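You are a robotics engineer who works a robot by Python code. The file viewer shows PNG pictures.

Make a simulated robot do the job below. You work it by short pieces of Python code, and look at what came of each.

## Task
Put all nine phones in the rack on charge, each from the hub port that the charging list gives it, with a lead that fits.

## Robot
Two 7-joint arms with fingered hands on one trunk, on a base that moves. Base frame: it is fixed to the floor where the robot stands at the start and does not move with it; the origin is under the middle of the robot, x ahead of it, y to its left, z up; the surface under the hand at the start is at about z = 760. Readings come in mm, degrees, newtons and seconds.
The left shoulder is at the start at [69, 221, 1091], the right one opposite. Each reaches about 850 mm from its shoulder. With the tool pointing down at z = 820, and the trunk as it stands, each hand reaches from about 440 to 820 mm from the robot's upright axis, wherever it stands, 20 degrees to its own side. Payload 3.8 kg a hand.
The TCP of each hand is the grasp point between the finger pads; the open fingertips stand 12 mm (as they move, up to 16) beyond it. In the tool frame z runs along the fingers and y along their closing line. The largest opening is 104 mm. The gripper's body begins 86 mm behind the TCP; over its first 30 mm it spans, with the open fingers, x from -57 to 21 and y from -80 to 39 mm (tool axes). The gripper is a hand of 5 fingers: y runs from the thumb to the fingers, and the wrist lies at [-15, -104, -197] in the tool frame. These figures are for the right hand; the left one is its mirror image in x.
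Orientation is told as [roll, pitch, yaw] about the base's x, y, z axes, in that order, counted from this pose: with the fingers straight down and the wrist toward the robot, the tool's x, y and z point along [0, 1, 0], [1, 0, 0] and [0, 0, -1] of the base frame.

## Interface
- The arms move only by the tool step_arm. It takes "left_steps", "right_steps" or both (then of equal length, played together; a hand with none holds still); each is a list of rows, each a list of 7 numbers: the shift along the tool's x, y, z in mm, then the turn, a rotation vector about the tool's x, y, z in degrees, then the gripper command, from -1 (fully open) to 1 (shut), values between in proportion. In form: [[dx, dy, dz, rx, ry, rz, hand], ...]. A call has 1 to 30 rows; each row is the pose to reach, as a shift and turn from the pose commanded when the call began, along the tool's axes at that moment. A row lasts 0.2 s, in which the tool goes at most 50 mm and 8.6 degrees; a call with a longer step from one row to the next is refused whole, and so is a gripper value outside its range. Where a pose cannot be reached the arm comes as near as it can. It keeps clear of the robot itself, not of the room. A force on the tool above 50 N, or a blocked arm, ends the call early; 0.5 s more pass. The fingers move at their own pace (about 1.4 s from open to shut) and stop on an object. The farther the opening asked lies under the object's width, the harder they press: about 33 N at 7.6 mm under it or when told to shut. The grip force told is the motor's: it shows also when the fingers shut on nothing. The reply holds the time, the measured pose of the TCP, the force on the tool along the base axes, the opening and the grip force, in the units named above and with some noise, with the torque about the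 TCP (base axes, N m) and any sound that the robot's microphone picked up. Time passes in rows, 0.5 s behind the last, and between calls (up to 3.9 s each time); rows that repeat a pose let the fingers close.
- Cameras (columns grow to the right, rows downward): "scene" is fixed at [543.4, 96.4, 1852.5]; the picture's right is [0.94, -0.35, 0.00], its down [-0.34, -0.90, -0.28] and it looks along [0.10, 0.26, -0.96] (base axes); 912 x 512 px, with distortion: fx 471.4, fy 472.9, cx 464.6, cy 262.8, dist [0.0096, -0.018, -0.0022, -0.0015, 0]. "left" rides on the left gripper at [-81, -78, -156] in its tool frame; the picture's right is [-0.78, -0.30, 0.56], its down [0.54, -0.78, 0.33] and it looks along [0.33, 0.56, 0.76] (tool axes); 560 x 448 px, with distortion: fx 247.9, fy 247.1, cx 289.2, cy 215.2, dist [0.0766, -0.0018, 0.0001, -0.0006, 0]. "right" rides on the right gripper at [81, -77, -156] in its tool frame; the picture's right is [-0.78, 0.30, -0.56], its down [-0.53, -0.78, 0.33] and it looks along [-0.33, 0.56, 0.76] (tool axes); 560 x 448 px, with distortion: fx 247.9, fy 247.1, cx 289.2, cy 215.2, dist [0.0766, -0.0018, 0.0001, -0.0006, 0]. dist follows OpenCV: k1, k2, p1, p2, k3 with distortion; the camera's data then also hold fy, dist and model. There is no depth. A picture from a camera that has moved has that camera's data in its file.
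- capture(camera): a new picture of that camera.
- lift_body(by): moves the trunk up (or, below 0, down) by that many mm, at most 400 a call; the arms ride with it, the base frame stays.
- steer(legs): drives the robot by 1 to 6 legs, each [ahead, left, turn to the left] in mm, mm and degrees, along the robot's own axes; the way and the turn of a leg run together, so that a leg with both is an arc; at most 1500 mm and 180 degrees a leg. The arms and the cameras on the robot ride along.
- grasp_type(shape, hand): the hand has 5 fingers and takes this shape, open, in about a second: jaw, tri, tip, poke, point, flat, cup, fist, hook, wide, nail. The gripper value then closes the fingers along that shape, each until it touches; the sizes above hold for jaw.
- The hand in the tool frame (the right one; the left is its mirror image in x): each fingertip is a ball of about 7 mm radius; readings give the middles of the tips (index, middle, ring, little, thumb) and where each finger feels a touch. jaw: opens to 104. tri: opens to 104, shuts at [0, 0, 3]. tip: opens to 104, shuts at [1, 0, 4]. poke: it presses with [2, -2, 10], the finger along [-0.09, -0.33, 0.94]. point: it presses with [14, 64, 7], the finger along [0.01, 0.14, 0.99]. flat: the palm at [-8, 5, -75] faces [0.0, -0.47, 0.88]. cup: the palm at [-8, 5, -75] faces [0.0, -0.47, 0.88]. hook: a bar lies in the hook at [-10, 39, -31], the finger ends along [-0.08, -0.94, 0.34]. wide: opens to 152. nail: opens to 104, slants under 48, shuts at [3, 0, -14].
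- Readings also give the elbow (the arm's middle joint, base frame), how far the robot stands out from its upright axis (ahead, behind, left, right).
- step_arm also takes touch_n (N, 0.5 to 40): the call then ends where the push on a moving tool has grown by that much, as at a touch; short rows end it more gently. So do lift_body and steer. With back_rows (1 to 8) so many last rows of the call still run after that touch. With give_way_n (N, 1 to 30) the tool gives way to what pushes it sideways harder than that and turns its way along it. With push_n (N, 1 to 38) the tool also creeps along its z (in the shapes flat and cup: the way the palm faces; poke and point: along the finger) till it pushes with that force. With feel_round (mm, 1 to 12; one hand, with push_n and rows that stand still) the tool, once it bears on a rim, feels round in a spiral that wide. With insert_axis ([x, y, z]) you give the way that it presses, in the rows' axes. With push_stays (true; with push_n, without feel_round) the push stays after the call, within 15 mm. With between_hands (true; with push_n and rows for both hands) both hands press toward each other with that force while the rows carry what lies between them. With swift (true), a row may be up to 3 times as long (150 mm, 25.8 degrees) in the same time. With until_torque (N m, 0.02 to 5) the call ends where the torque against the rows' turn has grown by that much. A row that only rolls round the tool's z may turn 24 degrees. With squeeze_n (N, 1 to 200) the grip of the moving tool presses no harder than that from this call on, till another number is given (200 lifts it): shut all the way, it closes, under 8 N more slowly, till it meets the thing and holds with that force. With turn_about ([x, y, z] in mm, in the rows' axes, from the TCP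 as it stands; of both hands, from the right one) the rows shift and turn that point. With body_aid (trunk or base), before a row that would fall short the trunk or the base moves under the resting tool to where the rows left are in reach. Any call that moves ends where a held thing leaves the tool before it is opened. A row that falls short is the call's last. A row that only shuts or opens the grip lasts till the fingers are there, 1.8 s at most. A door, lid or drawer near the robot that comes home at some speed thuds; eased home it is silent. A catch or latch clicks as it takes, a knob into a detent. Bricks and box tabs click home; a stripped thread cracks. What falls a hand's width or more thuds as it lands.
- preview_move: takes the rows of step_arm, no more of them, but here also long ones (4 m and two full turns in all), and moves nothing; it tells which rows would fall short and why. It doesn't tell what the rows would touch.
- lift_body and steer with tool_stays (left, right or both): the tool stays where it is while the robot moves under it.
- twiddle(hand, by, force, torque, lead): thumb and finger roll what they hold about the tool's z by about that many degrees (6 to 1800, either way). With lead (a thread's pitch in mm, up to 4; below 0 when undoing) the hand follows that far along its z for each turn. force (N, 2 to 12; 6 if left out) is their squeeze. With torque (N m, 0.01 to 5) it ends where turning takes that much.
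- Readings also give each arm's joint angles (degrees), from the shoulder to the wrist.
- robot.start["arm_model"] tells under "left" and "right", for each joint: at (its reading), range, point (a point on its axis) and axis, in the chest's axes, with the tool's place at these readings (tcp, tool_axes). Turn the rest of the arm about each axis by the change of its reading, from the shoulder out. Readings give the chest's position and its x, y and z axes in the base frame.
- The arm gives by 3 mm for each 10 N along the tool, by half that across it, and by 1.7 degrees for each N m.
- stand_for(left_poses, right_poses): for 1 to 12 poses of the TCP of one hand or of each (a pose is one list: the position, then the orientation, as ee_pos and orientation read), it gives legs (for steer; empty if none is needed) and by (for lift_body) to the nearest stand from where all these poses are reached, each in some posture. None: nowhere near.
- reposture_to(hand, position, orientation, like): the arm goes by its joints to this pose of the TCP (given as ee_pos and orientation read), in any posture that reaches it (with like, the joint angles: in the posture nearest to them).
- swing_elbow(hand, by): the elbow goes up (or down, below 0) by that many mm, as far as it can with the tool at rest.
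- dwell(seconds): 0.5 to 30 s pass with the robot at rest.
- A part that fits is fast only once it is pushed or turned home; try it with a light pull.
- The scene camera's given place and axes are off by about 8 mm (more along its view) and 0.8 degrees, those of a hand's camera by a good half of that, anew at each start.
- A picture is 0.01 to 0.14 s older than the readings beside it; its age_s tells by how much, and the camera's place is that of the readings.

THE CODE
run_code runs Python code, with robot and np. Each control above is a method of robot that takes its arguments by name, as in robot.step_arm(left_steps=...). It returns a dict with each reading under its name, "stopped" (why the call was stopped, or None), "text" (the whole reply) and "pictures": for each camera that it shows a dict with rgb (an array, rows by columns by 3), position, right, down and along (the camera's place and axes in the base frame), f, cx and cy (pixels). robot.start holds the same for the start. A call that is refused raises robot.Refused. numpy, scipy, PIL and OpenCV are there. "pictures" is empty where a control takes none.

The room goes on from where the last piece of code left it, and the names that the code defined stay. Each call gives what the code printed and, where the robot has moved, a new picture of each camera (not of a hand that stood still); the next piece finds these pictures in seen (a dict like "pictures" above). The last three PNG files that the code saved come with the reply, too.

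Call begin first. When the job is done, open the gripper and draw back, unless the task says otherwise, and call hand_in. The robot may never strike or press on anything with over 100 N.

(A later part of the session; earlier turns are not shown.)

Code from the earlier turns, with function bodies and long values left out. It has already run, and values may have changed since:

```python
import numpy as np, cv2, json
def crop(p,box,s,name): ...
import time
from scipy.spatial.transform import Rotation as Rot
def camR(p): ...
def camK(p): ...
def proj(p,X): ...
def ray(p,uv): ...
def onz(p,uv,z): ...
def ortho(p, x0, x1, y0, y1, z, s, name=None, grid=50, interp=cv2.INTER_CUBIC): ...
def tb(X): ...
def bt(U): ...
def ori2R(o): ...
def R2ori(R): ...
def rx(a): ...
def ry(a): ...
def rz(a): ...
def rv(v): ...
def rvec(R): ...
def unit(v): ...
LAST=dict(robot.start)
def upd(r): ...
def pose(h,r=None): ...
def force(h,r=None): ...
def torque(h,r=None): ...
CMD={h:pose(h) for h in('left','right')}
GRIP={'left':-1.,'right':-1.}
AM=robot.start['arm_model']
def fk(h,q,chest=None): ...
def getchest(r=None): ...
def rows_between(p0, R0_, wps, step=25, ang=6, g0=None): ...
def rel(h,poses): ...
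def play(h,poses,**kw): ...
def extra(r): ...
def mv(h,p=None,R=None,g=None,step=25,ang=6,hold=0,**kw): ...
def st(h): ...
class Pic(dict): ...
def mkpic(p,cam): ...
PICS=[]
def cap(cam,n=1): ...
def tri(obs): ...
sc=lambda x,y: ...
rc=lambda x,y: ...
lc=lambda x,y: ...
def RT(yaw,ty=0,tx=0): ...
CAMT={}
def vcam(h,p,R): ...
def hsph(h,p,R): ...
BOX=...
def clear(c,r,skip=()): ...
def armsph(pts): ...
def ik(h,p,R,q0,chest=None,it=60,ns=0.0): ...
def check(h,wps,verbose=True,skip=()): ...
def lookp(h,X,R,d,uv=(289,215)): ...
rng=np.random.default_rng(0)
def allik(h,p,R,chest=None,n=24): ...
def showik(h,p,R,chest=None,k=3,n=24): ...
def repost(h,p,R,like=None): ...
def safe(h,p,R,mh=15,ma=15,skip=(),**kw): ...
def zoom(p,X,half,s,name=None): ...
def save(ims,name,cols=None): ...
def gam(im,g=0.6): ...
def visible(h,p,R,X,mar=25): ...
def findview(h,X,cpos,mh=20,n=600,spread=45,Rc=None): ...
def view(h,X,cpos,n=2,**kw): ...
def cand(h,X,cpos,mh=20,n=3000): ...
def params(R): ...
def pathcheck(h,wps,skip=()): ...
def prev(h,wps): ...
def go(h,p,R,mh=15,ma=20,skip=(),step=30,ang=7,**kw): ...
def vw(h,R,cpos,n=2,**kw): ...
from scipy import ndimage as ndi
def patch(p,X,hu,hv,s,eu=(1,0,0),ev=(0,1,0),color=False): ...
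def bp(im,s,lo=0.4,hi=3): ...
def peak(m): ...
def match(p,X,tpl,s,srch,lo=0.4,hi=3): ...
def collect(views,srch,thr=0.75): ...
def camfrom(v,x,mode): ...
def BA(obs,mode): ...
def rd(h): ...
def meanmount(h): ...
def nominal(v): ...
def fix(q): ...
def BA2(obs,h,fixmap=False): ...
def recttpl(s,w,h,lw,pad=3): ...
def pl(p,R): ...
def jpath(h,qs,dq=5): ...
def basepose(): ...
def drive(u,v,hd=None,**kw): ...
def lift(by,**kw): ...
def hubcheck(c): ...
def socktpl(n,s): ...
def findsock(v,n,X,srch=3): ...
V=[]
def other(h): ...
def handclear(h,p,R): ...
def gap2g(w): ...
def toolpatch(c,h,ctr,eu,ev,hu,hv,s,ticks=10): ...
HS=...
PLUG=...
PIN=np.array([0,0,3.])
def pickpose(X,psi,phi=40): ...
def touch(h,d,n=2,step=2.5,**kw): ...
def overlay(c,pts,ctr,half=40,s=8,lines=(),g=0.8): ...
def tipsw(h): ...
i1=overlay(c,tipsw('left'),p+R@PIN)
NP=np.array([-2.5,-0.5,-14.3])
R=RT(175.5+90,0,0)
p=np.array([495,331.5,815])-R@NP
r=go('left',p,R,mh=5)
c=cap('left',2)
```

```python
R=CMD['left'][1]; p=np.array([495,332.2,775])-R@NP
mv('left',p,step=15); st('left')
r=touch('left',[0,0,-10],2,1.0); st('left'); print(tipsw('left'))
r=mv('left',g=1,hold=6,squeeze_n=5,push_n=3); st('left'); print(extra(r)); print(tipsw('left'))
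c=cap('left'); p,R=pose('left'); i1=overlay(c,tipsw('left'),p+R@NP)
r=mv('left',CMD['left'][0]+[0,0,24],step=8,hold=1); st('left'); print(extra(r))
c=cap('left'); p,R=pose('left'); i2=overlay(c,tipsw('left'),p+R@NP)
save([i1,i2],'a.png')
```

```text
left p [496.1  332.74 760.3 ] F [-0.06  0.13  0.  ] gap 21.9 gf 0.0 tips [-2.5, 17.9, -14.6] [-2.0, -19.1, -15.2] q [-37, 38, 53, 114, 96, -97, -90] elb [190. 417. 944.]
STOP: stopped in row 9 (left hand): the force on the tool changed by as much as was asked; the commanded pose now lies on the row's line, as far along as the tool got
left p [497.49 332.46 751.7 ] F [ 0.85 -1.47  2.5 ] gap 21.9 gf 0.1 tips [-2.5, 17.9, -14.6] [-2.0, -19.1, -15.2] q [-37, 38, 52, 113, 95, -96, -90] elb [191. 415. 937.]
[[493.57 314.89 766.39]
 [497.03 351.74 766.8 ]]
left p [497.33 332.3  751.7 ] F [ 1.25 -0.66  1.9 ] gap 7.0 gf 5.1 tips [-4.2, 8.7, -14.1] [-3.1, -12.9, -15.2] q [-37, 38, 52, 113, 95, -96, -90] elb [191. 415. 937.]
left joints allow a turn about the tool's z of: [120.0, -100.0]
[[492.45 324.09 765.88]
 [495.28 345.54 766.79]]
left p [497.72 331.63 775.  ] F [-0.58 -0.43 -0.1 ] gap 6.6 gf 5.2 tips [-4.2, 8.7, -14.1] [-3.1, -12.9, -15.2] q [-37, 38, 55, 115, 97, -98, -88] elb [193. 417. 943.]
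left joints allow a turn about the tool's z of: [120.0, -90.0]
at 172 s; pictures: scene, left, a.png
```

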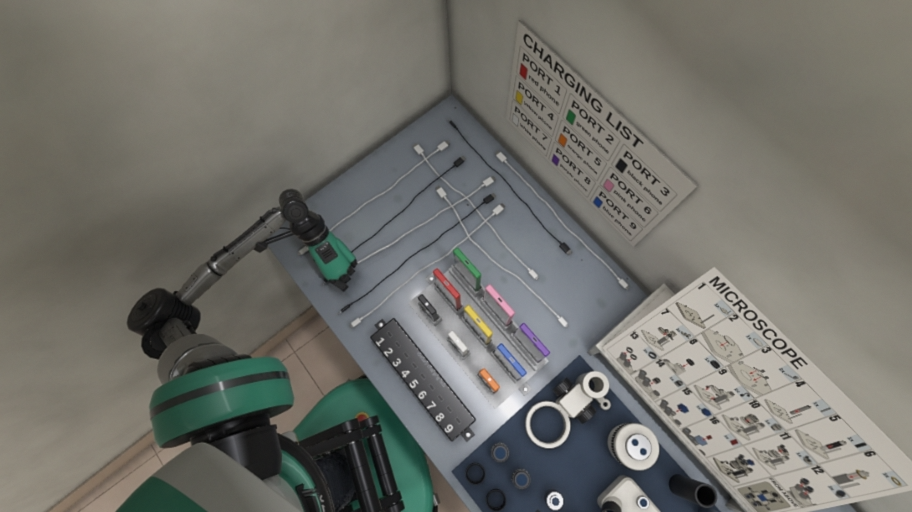

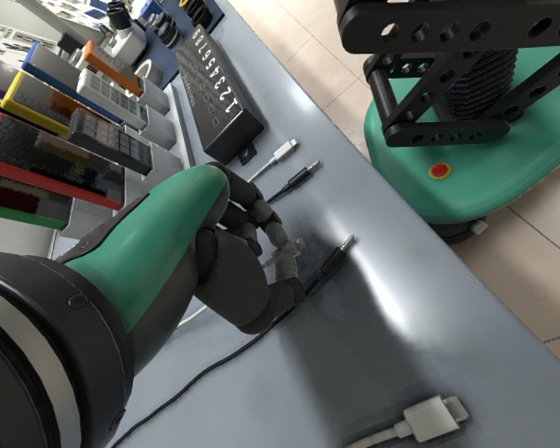

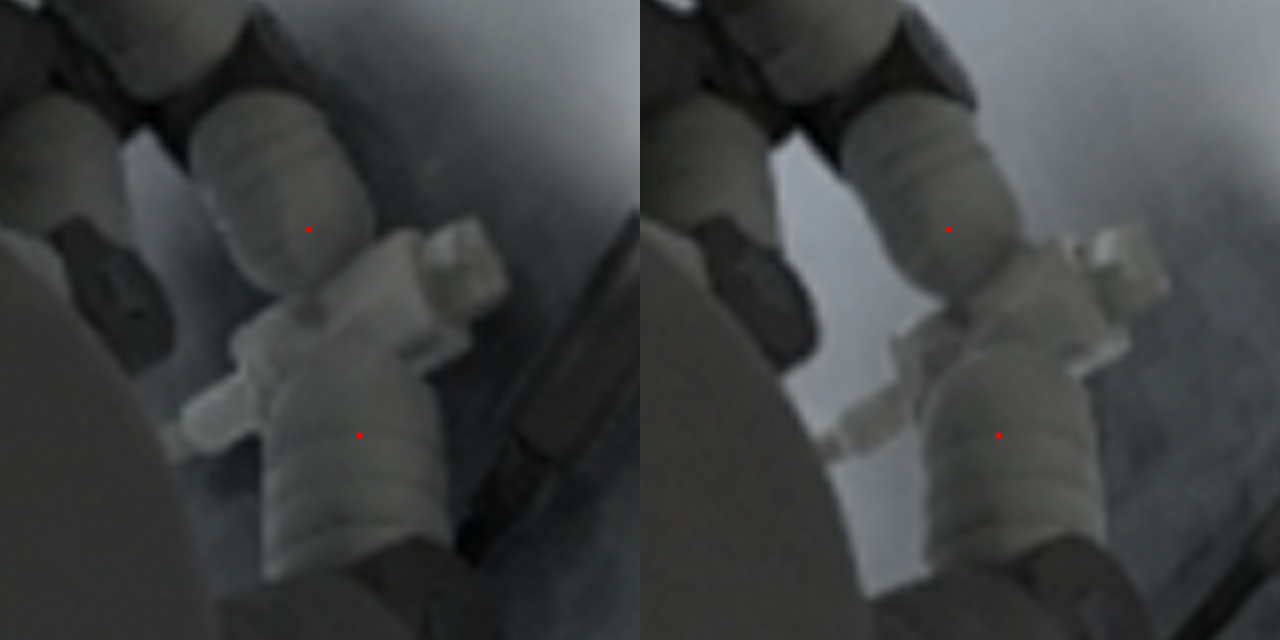

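```python
ZT=758
BOX['table'][1][2]=758
r=go('left',[590,300,900],RT(-90,20,0),step=15); st('left')
def obsview(h,X,cps,extraX=(),mh=30,mo=35,n=5000,mar=70):
    out=[]
    for cp in cps:
      for R in Rot.random(n,random_state=3).as_matrix():
        if np.linalg.norm(rvec(CMD[h][1].T@R))>120: continue
        p=np.asarray(cp,float)-R@CAMT[h][0]
        if visible(h,p,R,X,mar) is None or any(visible(h,p,R,Y,10) is None for Y in extraX): continue
        if handclear(h,p,R)<mo or clear(*hsph(h,p,R))[0]<mh: continue
        out.append((np.linalg.norm(rvec(CMD[h][1].T@R)),p,R))
    out.sort(key=lambda a:a[0]); res=[]
    for a,p,R in out[:60]:
        q,e,pts=ik(h,p,R,LAST[h+'_joint angles'])
        if e<1 and clear(*armsph(pts))[0]>25: res.append((a,p,R,q))
    return res
p,R=pose('left'); X=p+R@NP
o=obsview('right',X,[[540,100,1010],[500,120,980],[560,80,1050]])
for a,p,R,q in o[:6]: print(round(a),p,params(R),q.round(),handclear('right',p,R))
```

```text
left p [589.24 299.18 899.6 ] F [ 0.91 -0.12  0.1 ] gap 6.5 gf 5.0 tips [-4.2, 8.7, -14.1] [-3.1, -12.9, -15.2] q [-27, 45, 64, 122, 100, -92, -78] elb [243. 423. 940.]
68 [680.19 209.92 976.93] [ 70.18  10.74 -43.83] [ 78. -18. -67.  57. 107. -32. -42.] 80.27366735599867
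71 [668.85 210.24 976.85] [ 56.61 -24.98 -49.89] [ 82.  -9. -84.  81.  12. -15.  32.] 63.19909130887497
73 [667.16 221.82 978.81] [ 78.02   5.13 -41.98] [ 82. -21. -69.  50. 118. -39. -56.] 61.31802160678778
78 [650.99 237.74 980.61] [ 63.41  -8.81 -59.74] [ 77. -11. -82.  73.  19.   3.  35.] 42.915015726676344
79 [ 671.94  228.54 1004.53] [ 79.94  -3.39 -46.81] [ 85. -21. -71.  50. 129. -36. -71.] 65.60872395803953
81 [ 665.72  233.62 1006.57] [ 78.25  16.09 -56.52] [ 77. -21. -67.  51. 135. -33. -65.] 59.73705845561945
at 175 s; pictures: scene, left
```

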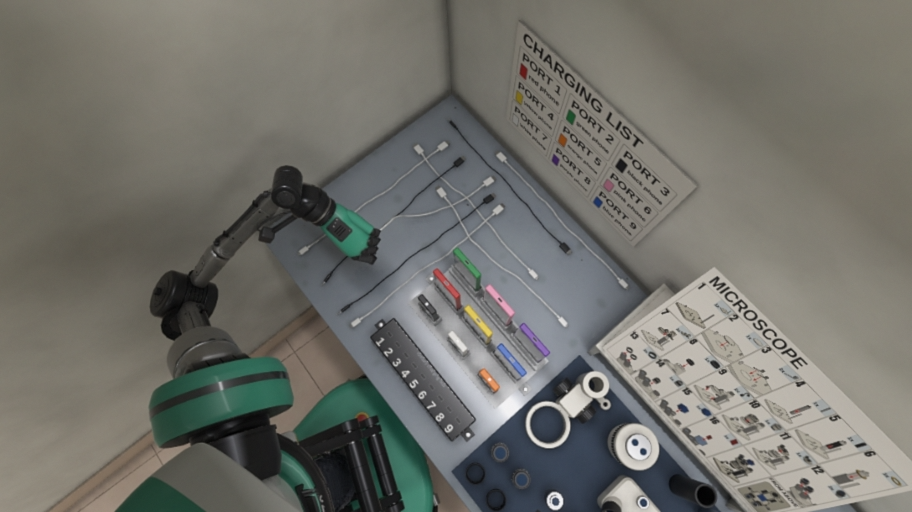

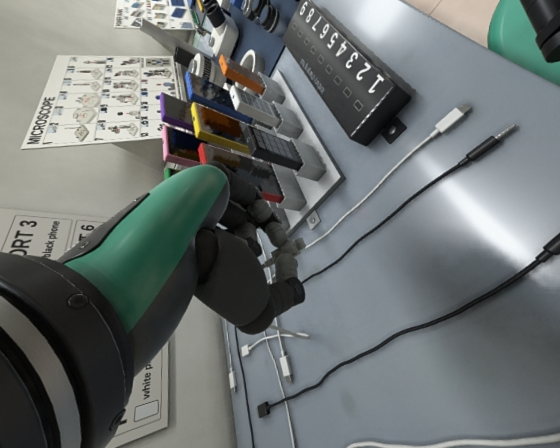

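```python
r=go('left',[650,280,980],RT(-90,45,0),step=15); st('left')
p,R=pose('left'); X=p+R@NP
o=obsview('right',X,[[540,100,1000],[500,120,980],[570,100,1020]],mo=45)
for a,p,R,q in o[:4]: print(round(a),p,params(R),q.round(),handclear('right',p,R))
a,p,R,q=o[0]
r=go('right',p+[-60,-150,30],R)
if r: r=go('right',p,R)
cR=cap('right',2); cL=cap('left',2)
save([overlay(cR,tipsw('left'),X,45,8),overlay(cL,tipsw('left'),X,45,8)],'a.png')
```

```text
left p [649.65 278.93 979.8 ] F [ 0.54  0.02 -0.3 ] gap 6.5 gf 5.1 tips [-4.2, 8.7, -14.1] [-3.1, -12.9, -15.2] q [-19, 45, 65, 128, 95, -80, -84] elb [263. 416. 927.]
65 [687.84 152.8  997.44] [ 35.75 -28.32 -55.73] [ 81.  -4. -85.  91. -15. -37.  54.] 75.98134714679959
68 [ 740.9   185.43 1007.4 ] [ 53.88 -15.   -52.1 ] [ 91. -12. -86.  64.  36.  -3.  27.] 90.8062932809729
71 [ 684.51  157.19 1015.13] [ 34.37 -24.97 -63.99] [ 74.  -4. -81.  91. -29. -31.  61.] 79.43824724155246
71 [ 738.85  190.24 1016.85] [ 56.61 -24.98 -49.89] [ 97. -13. -90.  64.  43.  -2.  18.] 78.73772981721964
OFF by 5.0 0.2 right joints allow a turn about the tool's z of: [80.0, -160.0]
OFF by 5.5 0.3 right joints allow a turn about the tool's z of: [40.0, -80.0]
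at 182 s; pictures: scene, right, left, a.png
```

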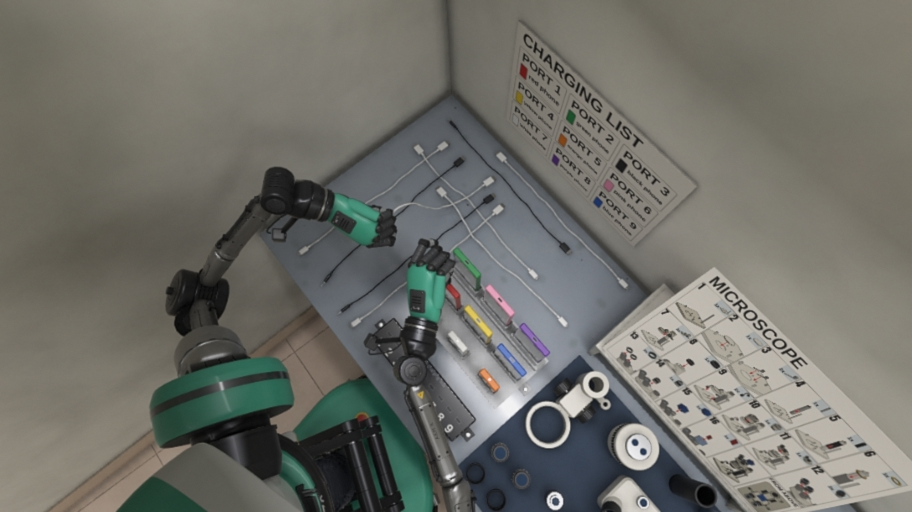

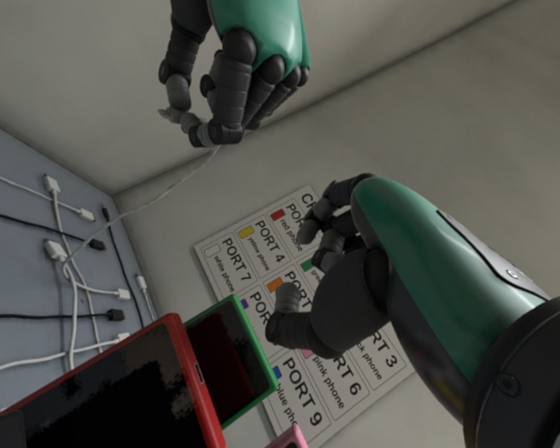

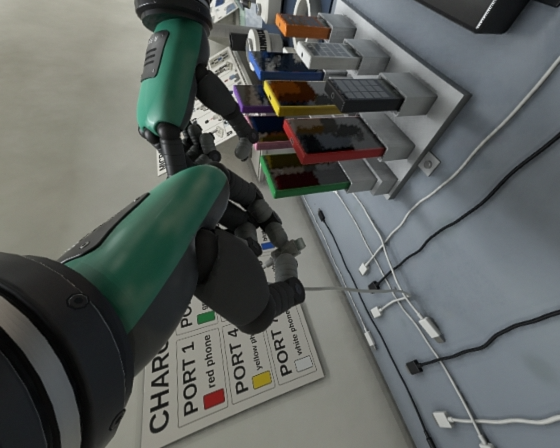

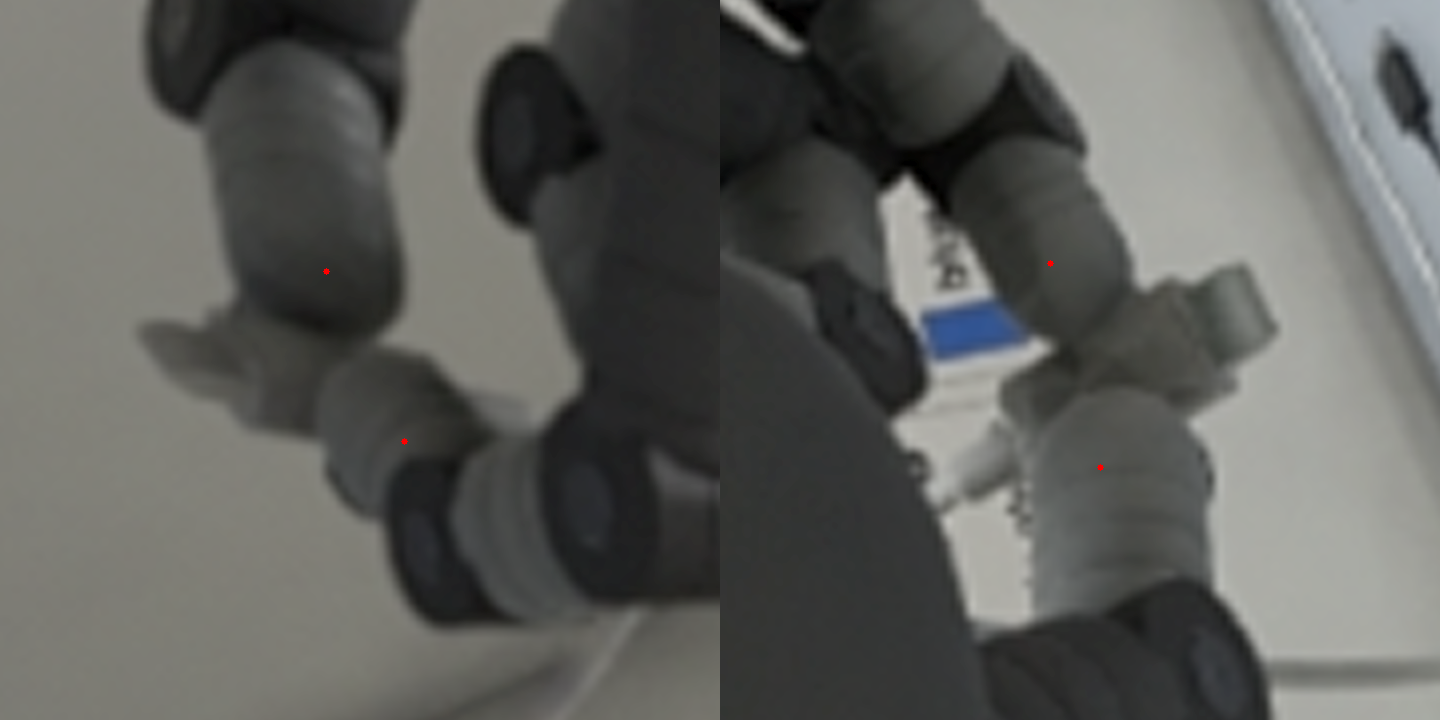

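```python
def play(h,poses,**kw):
    r=None
    for i in range(0,len(poses),30):
        ch=poses[i:i+30]; p0,Rc0=CMD[h]
        r=upd(robot.step_arm(**{h+'_steps':rel(h,ch)},**kw))
        GRIP[h]=ch[-1][2]
        pm,Rm=pose(h)
        if r['stopped'] or 'push_n' in kw or 'give_way_n' in kw:
            CMD[h]=(pm,Rm)
            if r['stopped']:
                if 'as was asked' not in r['stopped']: print('STOP:',r['stopped'])
                break
        else:
            p1,R1=ch[-1][0].copy(),ch[-1][1].copy()
            e=np.linalg.norm(pm-p1);ea=np.linalg.norm(rvec(Rm.T@R1))
            L=np.linalg.norm(p1-p0)+3*np.linalg.norm(rvec(Rc0.T@R1))
            k=0 if (L<0.01 or np.linalg.norm(force(h))>1.8) else min(0.85,0.15+L/150)
            CMD[h]=(p1+k*(pm-p1),R1@rv(k*rvec(R1.T@Rm)))
            if e>6 or ea>2:
                print('OFF by',round(e,1),round(ea,1),extra(r)); 
                if e>10 or ea>4: CMD[h]=(pm,Rm); r['stopped']='off'; break
    return r
ims=[overlay(cR,[],X,30,7),overlay(cL,[],X,30,7)]
for sq in(10,18):
    r=mv('left',g=1,hold=3,squeeze_n=sq); st('left')
    cR=cap('right',2); cL=cap('left',2); ims+=[overlay(cR,[],X,30,7),overlay(cL,[],X,30,7)]
save([ims[i] for i in(0,2,4,1,3,5)],'a.png',3)
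```

```text
left p [650.36 280.91 981.2 ] F [-0.23 -0.34 -0.2 ] gap 5.4 gf 10.7 tips [-3.9, 8.1, -14.2] [-3.1, -12.9, -15.2] q [-20, 46, 66, 128, 96, -80, -84] elb [262. 420. 931.]
left p [650.36 280.91 981.2 ] F [ 0.15 -0.48  0.5 ] gap 2.8 gf 18.0 tips [-3.3, 7.7, -14.7] [-1.4, -13.0, -14.3] q [-20, 46, 66, 128, 96, -80, -84] elb [262. 420. 931.]
at 184 s; pictures: scene, left, a.png
```

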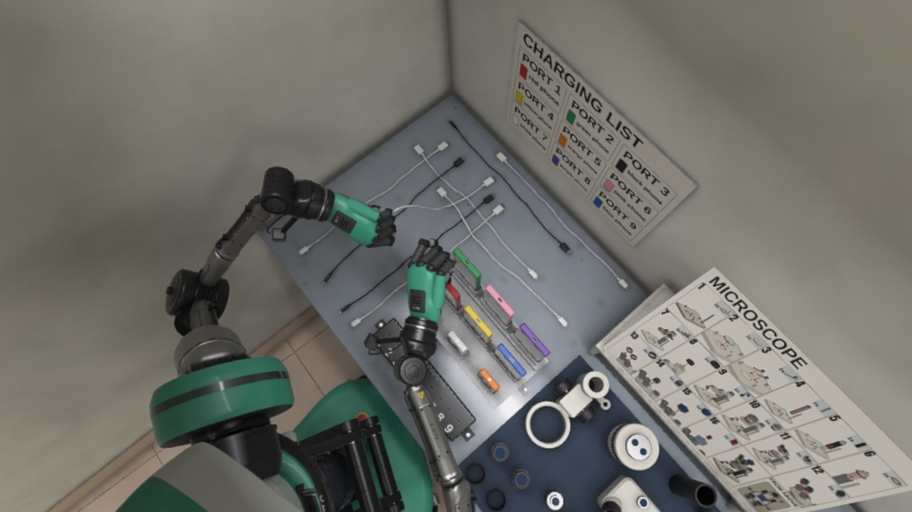

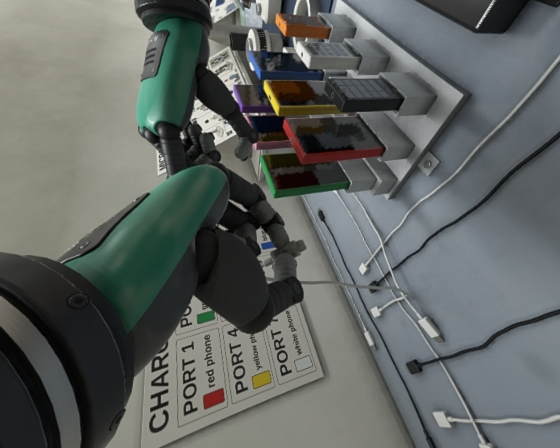

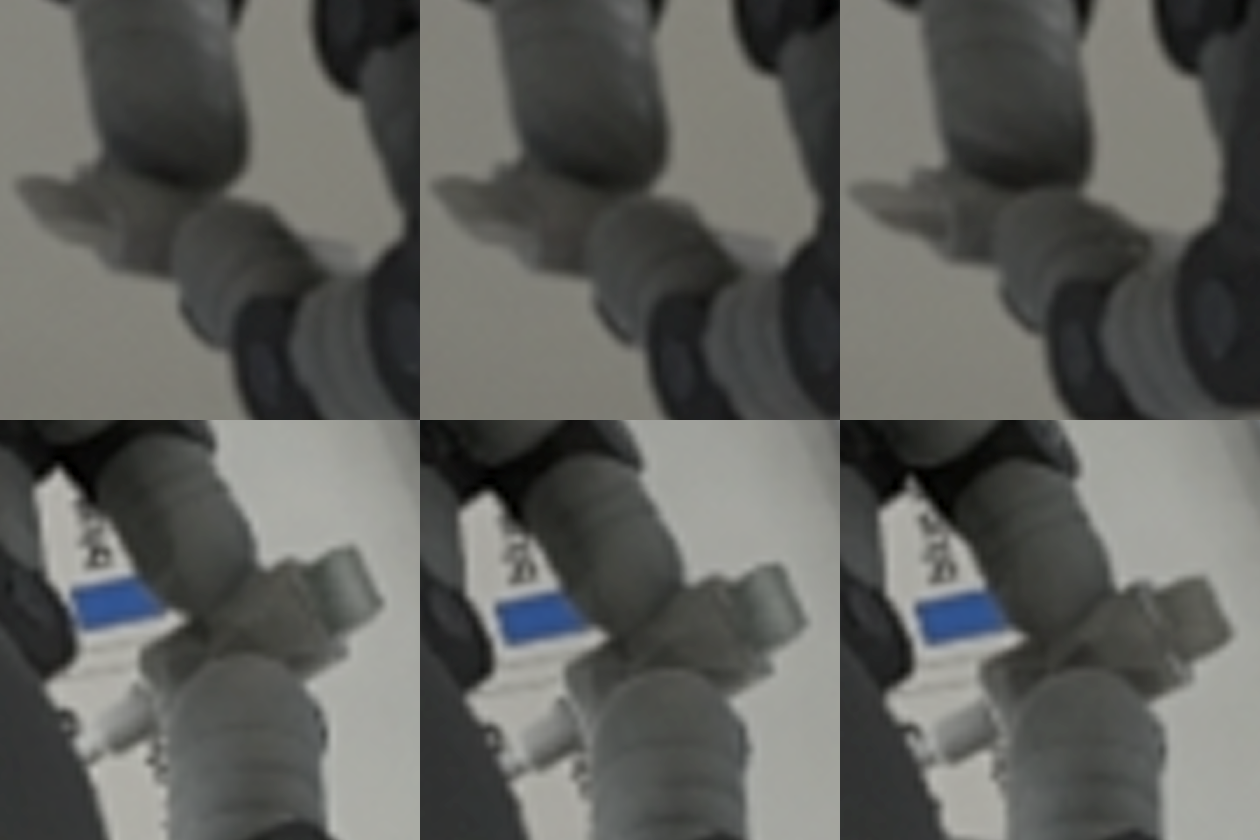

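```python
r=mv('left',g=1,hold=2,squeeze_n=7); st('left')
r=go('right',CMD['right'][0]+[-60,-150,30],CMD['right'][1]); r=go('right',[480,-300,1040],RT(20,-10,0))
R=RT(175.5+90,0,0)
r=go('left',np.array([520,325,830])-R@NP,R,step=15)
mv('left',np.array([500,328,774])-R@NP,step=10); r=touch('left',[0,0,-10],1.5,1.0); st('left')
mv('left',g=gap2g(22),hold=2); mv('left',CMD['left'][0]+[0,0,60],step=12); st('left')
```

```text
left p [650.36 280.91 981.2 ] F [-0.23  1.14  0.3 ] gap 3.3 gf 8.2 tips [-3.3, 7.7, -14.7] [-3.6, -12.9, -14.3] q [-20, 46, 66, 128, 96, -80, -84] elb [262. 420. 931.]
left p [502.65 327.   756.8 ] F [0.2  0.56 1.2 ] gap 3.6 gf 7.1 tips [-3.6, 7.0, -13.2] [-4.2, -13.4, -13.7] q [-37, 39, 52, 114, 95, -95, -88] elb [199. 419. 940.]
left p [503.51 327.33 816.3 ] F [-0.19  0.07  0.6 ] gap 21.9 gf 0.0 tips [-3.4, 19.1, -12.6] [-2.5, -19.9, -14.1] q [-39, 42, 61, 119, 102, -100, -82] elb [200. 426. 954.]
at 200 s; pictures: scene, right, left
```

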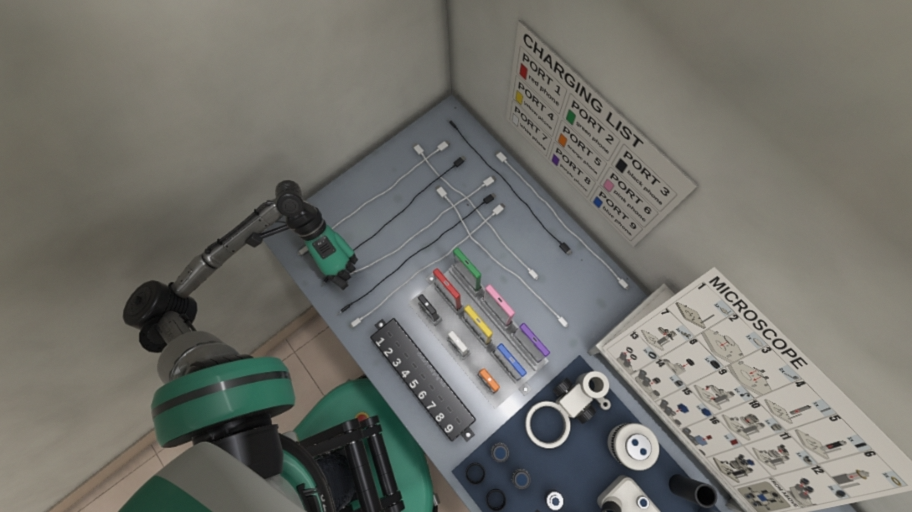

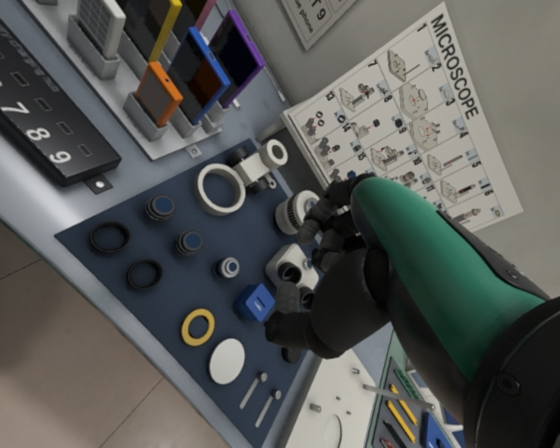

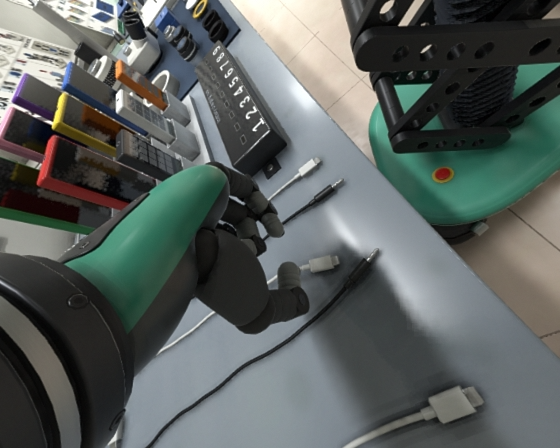

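```python
# plug frame: origin at centre of body front face, x toward tip, y width, z thickness
def boxedges(x0,x1,w,hh,cam):
    lo=np.array([x0,-w/2,-hh/2]);hi=np.array([x1,w/2,hh/2]);E=[]
    for ax in range(3):
        a,b=[i for i in range(3) if i!=ax]
        for sa in(0,1):
            for sb in(0,1):
                va=(cam[a]>hi[a]) if sa else (cam[a]<lo[a]); vb=(cam[b]>hi[b]) if sb else (cam[b]<lo[b])
                if not(va or vb): continue
                p=np.zeros(3);p[a]=hi[a] if sa else lo[a];p[b]=hi[b] if sb else lo[b];q=p.copy();p[ax]=lo[ax];q[ax]=hi[ax]
                E.append((p,q,0.35 if(va and vb) else 1.))
    return E
def cyledges(x0,x1,r,cam,caps=(1,1)):
    d=np.array([0,cam[1],cam[2]]);d/=np.linalg.norm(d);s=np.cross([1,0,0],d);E=[]
    for sg in(-1,1): E.append((np.array([x0,0,0])+sg*r*s,np.array([x1,0,0])+sg*r*s,1.))
    for x,sg,on in((x0,-1,caps[0]),(x1,1,caps[1])):
        if not on: continue
        facing=(cam[0]-x)*sg>0
        an=np.linspace(0.15,np.pi-0.15,5); pts=[np.array([x,0,0])+r*(np.cos(a)*s+np.sin(a)*d*(-1 if facing else 1)) for a in an]
        E+=[(pts[i],pts[i+1],1.) for i in range(4)]
    return E
def plugedges(D,cam):
    if D.get('round'):
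        return cyledges(-D['L'],0,D['W']/2,cam)+cyledges(0,D['tl'],D['tw']/2,cam,(0,1))+cyledges(-D['L']-7,-D['L'],2.4,cam,(0,0))
    return boxedges(-D['L'],0,D['W'],D['H'],cam)+[e for e in boxedges(0,D['tl'],D['tw'],D['th'],cam) if e[0][0]+e[1][0]>0]+cyledges(-D['L']-7,-D['L'],2.4,cam,(0,0))
def hitbox(Pn,cam,lo,hi):
    d=cam-Pn; d=np.where(np.abs(d)<1e-9,1e-9,d); t1=(lo-Pn)/d;t2=(hi-Pn)/d
    return np.maximum(np.minimum(t1,t2).max(1),0)<np.maximum(t1,t2).min(1)
def samples(D,X,R,c,occ=None,ds=0.7):
    cam=R.T@(c['position']-X);Pn=[];Tn=[];W=[]
    for p,q,w in plugedges(D,cam):
        L=np.linalg.norm(q-p);n=max(1,int(L/ds)); t=(np.arange(n)+.5)/n
        if L>4: t=0.6/L+t*(1-1.2/L)
        Pn.append(p+np.outer(t,q-p));Tn.append(np.tile((q-p)/L,(n,1)));W.append(np.full(n,w))
    Pn=np.vstack(Pn);Tn=np.vstack(Tn);W=np.concatenate(W); f=0.75 if D.get('round') else 1
    ok=~hitbox(Pn,cam,np.array([-D['L'],-f*D['W']/2,-f*D['H']/2])+.05,np.array([0,f*D['W']/2,f*D['H']/2])-.05)
    ok&=~hitbox(Pn,cam,np.array([0,-f*D['tw']/2,-f*D['th']/2])+.05,np.array([D['tl'],f*D['tw']/2,f*D['th']/2])-.05)
    if occ is not None:
        G=Pn@R.T+X; d=c['position']-G; Ld=np.linalg.norm(d,axis=1); d/=Ld[:,None]; w=occ[0][None]-G[:,None]; t=np.clip((w*d[:,None]).sum(2),0,Ld[:,None])
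        ok&=(np.linalg.norm(w-t[...,None]*d[:,None],axis=2)>occ[1][None]).all(1)
    return Pn[ok],Tn[ok],W[ok]
def gradim(c,sig):
    key=('g',sig)
    if key not in c:
        im=np.log(c['rgb'].astype(np.float32)+18); c[key]=np.stack([ndi.gaussian_filter(im,(sig,sig,0),order=o) for o in((0,1,0),(1,0,0))],-1).reshape(im.shape[0],im.shape[1],6)*sig
    return c[key]
def bil(G,uv):
    u=np.clip(uv[:,0],0,G.shape[1]-1.001);v=np.clip(uv[:,1],0,G.shape[0]-1.001);i=v.astype(int);j=u.astype(int);a=(v-i)[:,None];b=(u-j)[:,None]
    return G[i,j]*(1-a)*(1-b)+G[i+1,j]*a*(1-b)+G[i,j+1]*(1-a)*b+G[i+1,j+1]*a*b
def escore(c,sm,X,R,sig):
    Pn,Tn,W=sm
    if len(Pn)==0: return 0
    G=Pn@R.T+X; uv2=np.nan_to_num(proj(c,np.r_[G,G+0.5*Tn@R.T])); uv=uv2[:len(G)];t=uv2[len(G):]-uv; L=np.linalg.norm(t,axis=1)+1e-9; n=np.c_[-t[:,1],t[:,0]]/L[:,None]
    g=bil(gradim(c,sig),uv).reshape(-1,3,2); e=np.sqrt(((g*n[:,None]).sum(2)**2).mean(1))
    return float((W*np.minimum(L/0.6,1.5)*np.log1p(e/0.03)).sum())
from scipy.optimize import minimize
def fitplug(views,D,X,R,sd,occ=None,sigs=(1.5,0.7),starts=1,ctr=-8):
    # sd: prior sd for (x,y,z, rx,ry,rz) in the plug frame; 0 = fixed
    sd=np.array(sd,float); fr=np.nonzero(sd)[0]; X=np.asarray(X,float); cc=np.array([ctr,0,0.])
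    def ps(z):
        x=np.zeros(6);x[fr]=z*sd[fr]; R1=R@rv(x[3:]); return X+R@(cc+x[:3])-R1@cc,R1,x
    best=None
    for k in range(starts):
        z=rng.normal(size=len(fr))*(0.7 if k else 0)
        for sig in (sigs if k%2==0 else sigs[1:]):
            sm=[samples(D,*ps(z)[:2],c,occ) for c in views]
            f=lambda z:-sum(escore(c,s_,*ps(z)[:2],sig) for c,s_ in zip(views,sm))+1.5*(z**2).sum()
            o=minimize(f,z,method='Nelder-Mead',options={'initial_simplex':np.vstack([z,z+0.4*np.eye(len(z))]),'xatol':0.02,'fatol':0.02,'maxfev':350}); z=o.x
        if best is None or o.fun<best[0]: best=(o.fun,z,sum(s_[2].sum() for s_ in sm))
    X1,R1,x=ps(best[1]); return X1,R1,x,-best[0]/max(best[2],1)
def drawplug(c,D,X,R,occ=None,half=26,s=9,g=0.7,pts=()):
    ctr=X+R@[-8,0,0]; im=zoom(c,ctr,half,s); lo,hi=np.percentile(im,[0.5,99.5]); im=gam(np.clip((im-lo*0.7)/(hi-lo*0.7)*255,0,255),g).copy(); o=proj(c,ctr)-half
    Pn,Tn,W=samples(D,X,R,c,occ,0.8)
    for uv,w in zip((proj(c,Pn@R.T+X)-o)*s,W): cv2.circle(im,(int(round(uv[0])),int(round(uv[1]))),1,(255,0,0) if w==1 else (0,160,255),-1)
    for Y in pts: uv=(proj(c,Y)-o)*s; cv2.circle(im,(int(round(uv[0])),int(round(uv[1]))),3,(0,255,0),-1)
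    return im
PLUG['J']['round']=1
def flat(D,u,v,psi):
    R=rz(psi); return np.array([u,v,ZT+D['H']/2])+R@[D['L']/2,0,0],R
t0=time.time()
ims=[]
for D,a,vs in((PLUG['A'],(820.3,347,90),V[:3]),(PLUG['A'],(899,221,3),V[:3]),(PLUG['C'],(460,221,180),[V[3],PICS[57]]),(PLUG['J'],(460,265,180),[V[3],PICS[57]])):
    X,R=flat(D,*a); X,R,x,sc_=fitplug(vs,D,X,R,[2,2,2,0,0,4]); print(X,x,sc_,time.time()-t0)
    ims+=[drawplug(c,D,X,R,s=6,half=30) for c in vs]
save(ims,'a.png',5)
```

```text
[819.6  358.46 765.  ] [-0.54  1.08  3.    0.    0.   -2.75] 0.8729876744676764 0.4599027633666992
[910.27 221.15 762.88] [-0.73 -0.68  0.88  0.    0.    1.79] 0.9956986098431619 0.6855077743530273
[450.61 220.21 763.21] [-0.86  0.65  1.96  0.    0.    1.05] 0.7449762051324611 1.0771327018737793
code48:73: RuntimeWarning: invalid value encountered in divide
  ctr=X+R@[-8,0,0]; im=zoom(c,ctr,half,s); lo,hi=np.percentile(im,[0.5,99.5]); im=gam(np.clip((im-lo*0.7)/(hi-lo*0.7)*255,0,255),g).copy(); o=proj(c,ctr)-half
code10:17: RuntimeWarning: invalid value encountered in cast
  def gam(im,g=0.6): return (255*(im/255.)**g).astype(np.uint8)
Traceback (most recent call last):
  File "code48", line 85, in <module>
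    ims+=[drawplug(c,D,X,R,s=6,half=30) for c in vs]
          ~~~~~~~~^^^^^^^^^^^^^^^^^^^^^
  File "code48", line 75, in drawplug
    for uv,w in zip((proj(c,Pn@R.T+X)-o)*s,W): cv2.circle(im,(int(round(uv[0])),int(round(uv[1]))),1,(255,0,0) if w==1 else (0,160,255),-1)
                                                                  ~~~~~^^^^^^^
ValueError: cannot convert float NaN to integer
at 200 s; pictures: none, as the robot has not moved
```

```python
print([(v['id'],v['cam'],v['position'].round().tolist()) for v in PICS[53:66]])
ims=[]
for D,a,vs in((PLUG['A'],(820.3,347,90),[V[0],V[2]]),(PLUG['A'],(899,221,3),[V[1],V[2]]),(PLUG['C'],(460,221,180),[V[3],PICS[60]]),(PLUG['J'],(460,265,180),[V[3],PICS[60]])):
    X,R=flat(D,*a); X,R,x,sc_=fitplug(vs,D,X,R,[2,2,2,0,0,4]); print(X,x,sc_)
    ims+=[drawplug(c,D,X,R,s=6,half=33) for c in vs]
save(ims,'a.png',4)
```

```text
[(53, 'left', [715.0, 285.0, 1107.0]), (54, 'left', [775.0, 275.0, 988.0]), (55, 'left', [714.0, 301.0, 997.0]), (56, 'left', [443.0, 273.0, 1005.0]), (57, 'right', [564.0, -57.0, 1088.0]), (58, 'right', [564.0, -57.0, 1088.0]), (59, 'left', [502.0, 305.0, 977.0]), (60, 'left', [505.0, 305.0, 947.0]), (61, 'left', [504.0, 304.0, 947.0]), (62, 'left', [504.0, 305.0, 953.0]), (63, 'left', [381.0, 305.0, 960.0]), (64, 'left', [423.0, 423.0, 960.0]), (65, 'left', [423.0, 424.0, 911.0])]
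[820.66 359.19 763.79] [ 0.2   0.05  1.79  0.    0.   -2.97] 0.9168277783660493
[910.78 220.75 761.99] [-0.24 -1.1  -0.01  0.    0.    1.68] 1.1315457358168806
[450.43 219.59 762.6 ] [-0.68  1.61  1.35  0.    0.   -1.4 ] 1.4698462072797676
[450.13 264.2  765.07] [-0.88  0.64  3.07  0.    0.    1.13] 2.1362825071411464
at 200 s; pictures: a.png
```

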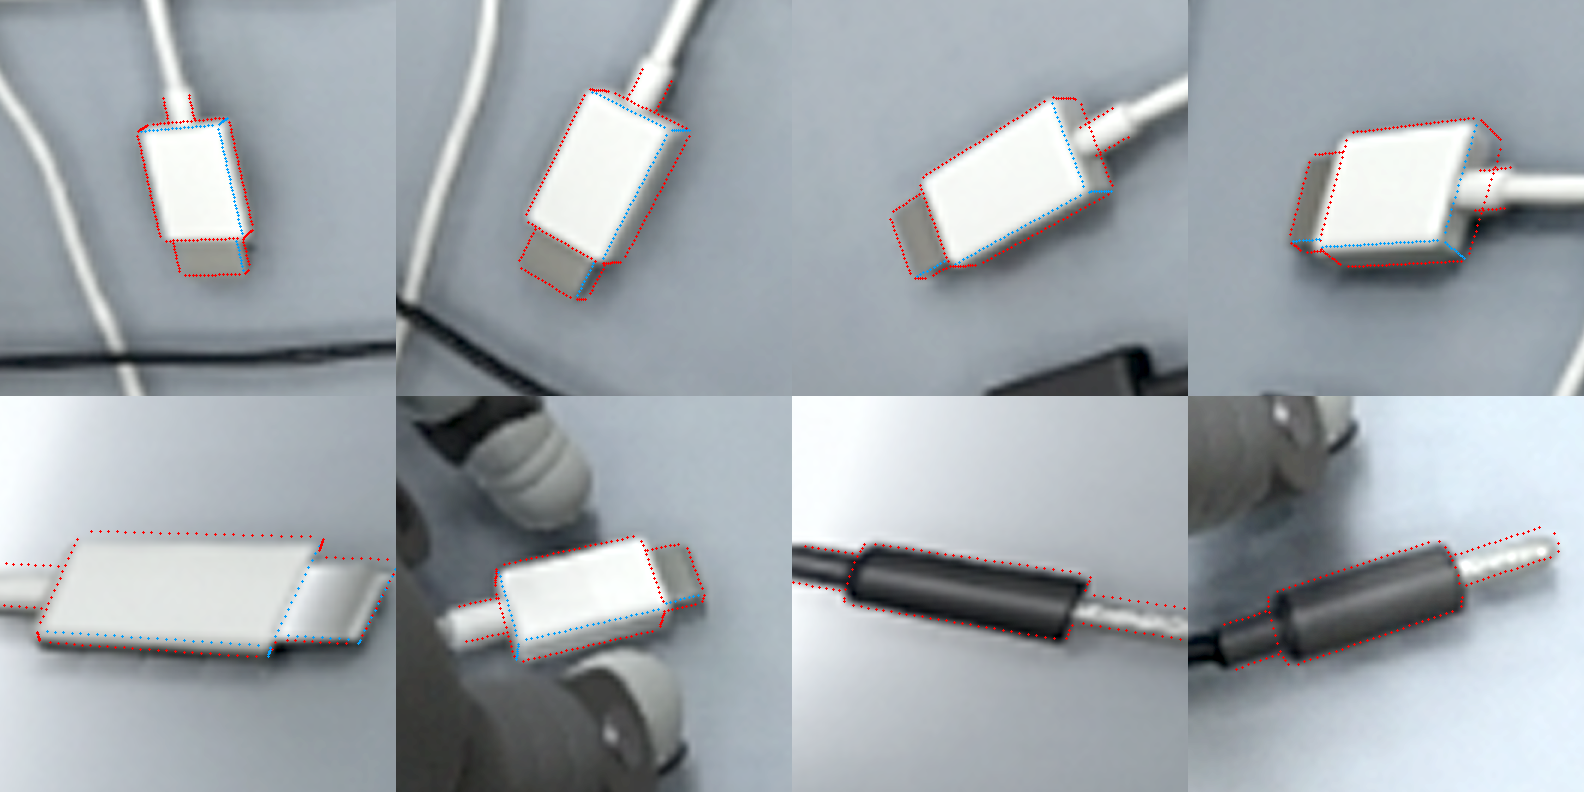

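```python
ZT=759.7; PLUG['A'].update(L=23.6,tl=8.4,H=7.8); PLUG['J'].update(L=21,W=7.7,H=7.7,tl=13.2)
M_HO=np.array([[0,-1,0],[0,0,-1],[1,0,0.]]).T
def hoposes(X,RL):
    pL=X-RL@[-2.5,-1,-10]; RR=RL@M_HO; pR=X-10*RL[:,0]-RR@PIN
    return pL,RL,pR,RR
def margin(h,q): rg=np.array(AM[h]['range']); return float(np.minimum(q-rg[:,0],rg[:,1]-q).min())
def track(h,q,p0,R0_,wps,chest=None):
    m=1e9;ba=(1e9,);em=0
    for p,R,_ in rows_between(p0,R0_,[(np.asarray(a,float),b,0) for a,b in wps],40,10):
        q,e,pts=ik(h,p,R,q,chest); m=min(m,margin(h,q)); ba=min(ba,clear(*armsph(pts))); em=max(em,e)
    return q,m,ba,em,pts
qL,_,_=ik('left',np.array([820,352,850.]),RT(0),[-25,100,20,80,90,-50,0]); print(qL.round())
qR,_,_=ik('right',np.array([506,-97,900.]),RT(0),[100,10,-80,100,60,-90,50]); print(qR.round())
res=[]
for X in([620,240,1030],[680,240,1030],[680,180,1080],[620,180,1080]):
  for al in(-75,-60,-45):
    for ty in(0,20):
      for tx in(-90,-70,-55):
        X=np.array(X,float); pL,RL,pR,RR=hoposes(X,RT(al,ty,tx))
        a=track('left',qL,np.array([820,352,850.]),RT(0),[(pL,RL)]); b=track('right',qR,np.array([506,-97,900.]),RT(0),[([506,-97,1050],RT(0)),(pR,RR)])
        res.append((min(a[1],b[1]),X,al,ty,tx,a,b,clear(*hsph('left',pL,RL)),clear(*hsph('right',pR,RR))))
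res.sort(key=lambda r:-margin('left',r[5][0])-margin('right',r[6][0])+r[5][3]+r[6][3])
for r in res[:14]: print(round(r[0]),r[1:5],r[5][0].round(),r[5][2],round(r[5][3]),r[6][0].round(),r[6][2],round(r[6][3]),r[7],r[8])
```

```text
[-18.  92.  20.  88.  77. -47.  25.]
[ 92.  27. -82. 131.  49. -93.  80.]
11 (array([ 680.,  180., 1080.]), -60, 0, -90) [ 12.  16.  42. 113. 131. -61. -68.] (33.0, 'table', 6) 0 [103.   0. -91.  88. -23.  -2.  24.] (155.6, 'row2', 11) 0 (99.0, 'row3', 6) (83.8, 'row2', 25)
11 (array([ 680.,  180., 1080.]), -75, 0, -55) [ 12.  49.  38. 104. 128. -74. -51.] (36.5, 'lwall', 12) 0 [ 110.   -9. -106.   92.  -41.  -49.   78.] (130.2, 'row1', 11) 0 (103.7, 'row3', 5) (85.5, 'row1', 25)
11 (array([ 680.,  180., 1080.]), -75, 0, -70) [ 14.  37.  39. 103. 132. -72. -57.] (36.7, 'lwall', 12) 0 [ 111.   -6. -103.   93.  -34.  -38.   60.] (151.1, 'row1', 11) 0 (103.6, 'row3', 6) (86.9, 'row1', 25)
11 (array([ 680.,  180., 1080.]), -60, 0, -70) [  6.  32.  45. 116. 122. -59. -53.] (37.1, 'lwall', 12) 0 [ 82.  -2. -77.  88. -58.  -0.  54.] (125.9, 'row2', 11) 0 (103.7, 'row3', 5) (72.3, 'row1', 25)
11 (array([ 680.,  180., 1080.]), -60, 0, -55) [  3.  44.  46. 117. 116. -61. -42.] (37.0, 'lwall', 12) 0 [ 84.  -2. -84.  87. -88. -16.  98.] (109.6, 'row2', 11) 0 (103.8, 'row3', 5) (72.3, 'row1', 25)
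11 (array([ 680.,  240., 1030.]), -60, 0, -70) [  4.  30.  50. 106. 127. -70. -63.] (37.0, 'lwall', 12) 0 [ 90. -12. -94.  77. -87. -16.  93.] (86.1, 'row1', 11) 0 (63.6, 'lwall', 24) (31.1, 'row1', 25)
11 (array([ 620.,  180., 1080.]), -60, 0, -90) [  5.   9.  48. 124. 132. -62. -65.] (37.4, 'lwall', 12) 0 [109.   4. -95. 103. -22. -13.  28.] (189.7, 'row1', 11) 0 (126.6, 'row2', 6) (113.7, 'row1', 25)
11 (array([ 620.,  180., 1080.]), -75, 0, -70) [  6.  31.  48. 116. 132. -74. -52.] (37.2, 'lwall', 12) 0 [ 119.   -5. -106.  106.  -27.  -49.   59.] (186.3, 'row1', 11) 0 (106.7, 'lwall', 24) (131.0, 'row1', 25)
11 (array([ 620.,  180., 1080.]), -75, 0, -90) [ 11.  16.  45. 114. 138. -73. -60.] (35.9, 'table', 6) 0 [ 123.   -4. -103.  107.   -9.  -38.   32.] (201.7, 'micro2', 12) 0 (126.3, 'row2', 6) (137.8, 'row1', 25)
9 (array([ 680.,  240., 1030.]), -60, 0, -55) [ -0.  39.  51. 108. 120. -70. -54.] (37.0, 'lwall', 12) 0 [  95.  -14. -103.   75.  -79.  -34.  104.] (64.6, 'row1', 11) 0 (62.4, 'lwall', 24) (37.7, 'row1', 25)
11 (array([ 680.,  180., 1080.]), -75, 0, -90) [ 19.  22.  39. 101. 137. -73. -65.] (25.8, 'table', 12) 0 [ 117.   -5. -101.   94.  -12.  -27.   30.] (183.2, 'row2', 11) 0 (98.7, 'row3', 6) (100.2, 'row1', 25)
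11 (array([ 620.,  180., 1080.]), -60, 0, -70) [ -1.  24.  53. 127. 122. -62. -49.] (37.7, 'lwall', 12) 0 [ 97.   4. -92. 102. -50. -18.  60.] (158.3, 'row1', 11) 0 (123.6, 'lwall', 24) (109.2, 'row1', 25)
11 (array([ 680.,  180., 1080.]), -60, 20, -90) [ 16.  23.  41. 105. 136. -72. -87.] (31.8, 'table', 12) 0 [ 115.   -7. -115.   85.  -78.  -40.   83.] (94.0, 'row2', 11) 0 (100.4, 'row3', 6) (26.7, 'row2', 25)
11 (array([ 620.,  180., 1080.]), -60, 20, -90) [  8.  16.  47. 118. 137. -72. -83.] (37.2, 'lwall', 12) 0 [ 124.   -6. -119.   99.  -63.  -48.   71.] (124.5, 'row1', 11) 0 (125.2, 'row3', 6) (52.1, 'row1', 25)
at 200 s; pictures: none, as the robot has not moved
```

```python
HS_TIP=HS.copy()
HS_NAIL=np.array([[2.5,18,-14.3,7],[3,36,-15.5,7],[3,50,-37,8.5],[4,40,-60,9],[5,30,-85,11],[2.5,-19,-14.3,7.5],[3,-43,-19.5,8.5],[3,-45,-47,11],[3,-40,-65,20],[4,-45,-85,22]]+HS_TIP[10:].tolist(),float)
def hsph(h,p,R):
    H=HS_NAIL if LAST[h+'_shape']=='nail' else HS_TIP
    c=H[:,:3].copy()
    if h=='left': c[:,0]*=-1
    return c@R.T+p,H[:,3]
def occl(h):
    # finger capsules for occlusion, from the tip readings
    p,R=pose(h); t=np.array(LAST[h+'_fingertips']); sx=-1 if h=='left' else 1
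    if LAST[h+'_shape']=='nail': ch=[[t[0],t[0]+[0,18,-1],t[0]+[0,32,-23]],[t[4],t[4]+[0,-24,-5],np.array([3*sx,-45,-47]),np.array([3*sx,-40,-65])]]
    else: ch=[[t[0],t[0]+[0,9,-14],np.array([0,0.5*t[0][1]+25,-32])],[t[4],t[4]+[0,-10,-18],np.array([0,-34,-47]),np.array([3*sx,-35,-65])]]
    rs=[[7.3,7.8,8.5],[8,9,12,21]];C=[];Rr=[]
    for c_,r_ in zip(ch,rs):
        for i in range(len(c_)-1):
            for a in np.linspace(0,1,5): C.append(c_[i]*(1-a)+c_[i+1]*a); Rr.append(r_[i]*(1-a)+r_[i+1]*a)
    c2,r2=hsph(h,p,R)
    return np.r_[np.array(C)@R.T+p,c2[9:-3]],np.r_[Rr,r2[9:-3]]
def sync(h,c=None):
    # best estimate of the present tool pose from tool reading, camera reading
    p,R=pose(h)
    if c is not None:
        pos,Rn=nominal(c); p=pos-R@CAMT[h][0]
    CMD[h]=(0.6*p+0.4*CMD[h][0],CMD[h][1]); return CMD[h]
def hover(kind,u,v,psi,yaw,dz=55,h='left'):
    D=PLUG[kind]; R=RT(yaw); mv(h,g=gap2g(D['W']+10))
    r=go(h,np.array([u,v,ZT+dz])-R@NP,R,mh=10)
    if r is None: return None
    c=cap(h,2); sync(h,c); oc=occl(h)
    X,Rp=flat(D,u,v,psi); X,Rp,x,sc_=fitplug([c],D,X,Rp,[3,3,0,0,0,6],oc,(2.5,1.2,0.7),starts=4)
    ctr=X-Rp[:,0]*D['L']/2; ps=np.degrees(np.arctan2(Rp[1,0],Rp[0,0])); print('plug centre',ctr,'psi',round(ps,1),'score',round(sc_,2)); st(h)
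    save([drawplug(c,D,X,Rp,oc,half=40,s=6)],'a.png'); return ctr,ps
PK=hover('A',820.3,347.3,88,-2)
```

```text
plug centre [822.37 348.15 763.6 ] psi 88.6 score 1.21
left p [821.55 349.94 800.3 ] F [ 0.79  0.14 -0.9 ] gap 23.6 gf 0.1 tips [-2.7, 20.8, -14.2] [-2.4, -20.3, -14.1] q [17, 78, -9, 84, 67, -50, 19] elb [ 394.  434. 1032.]
at 204 s; pictures: scene, left, a.png
```

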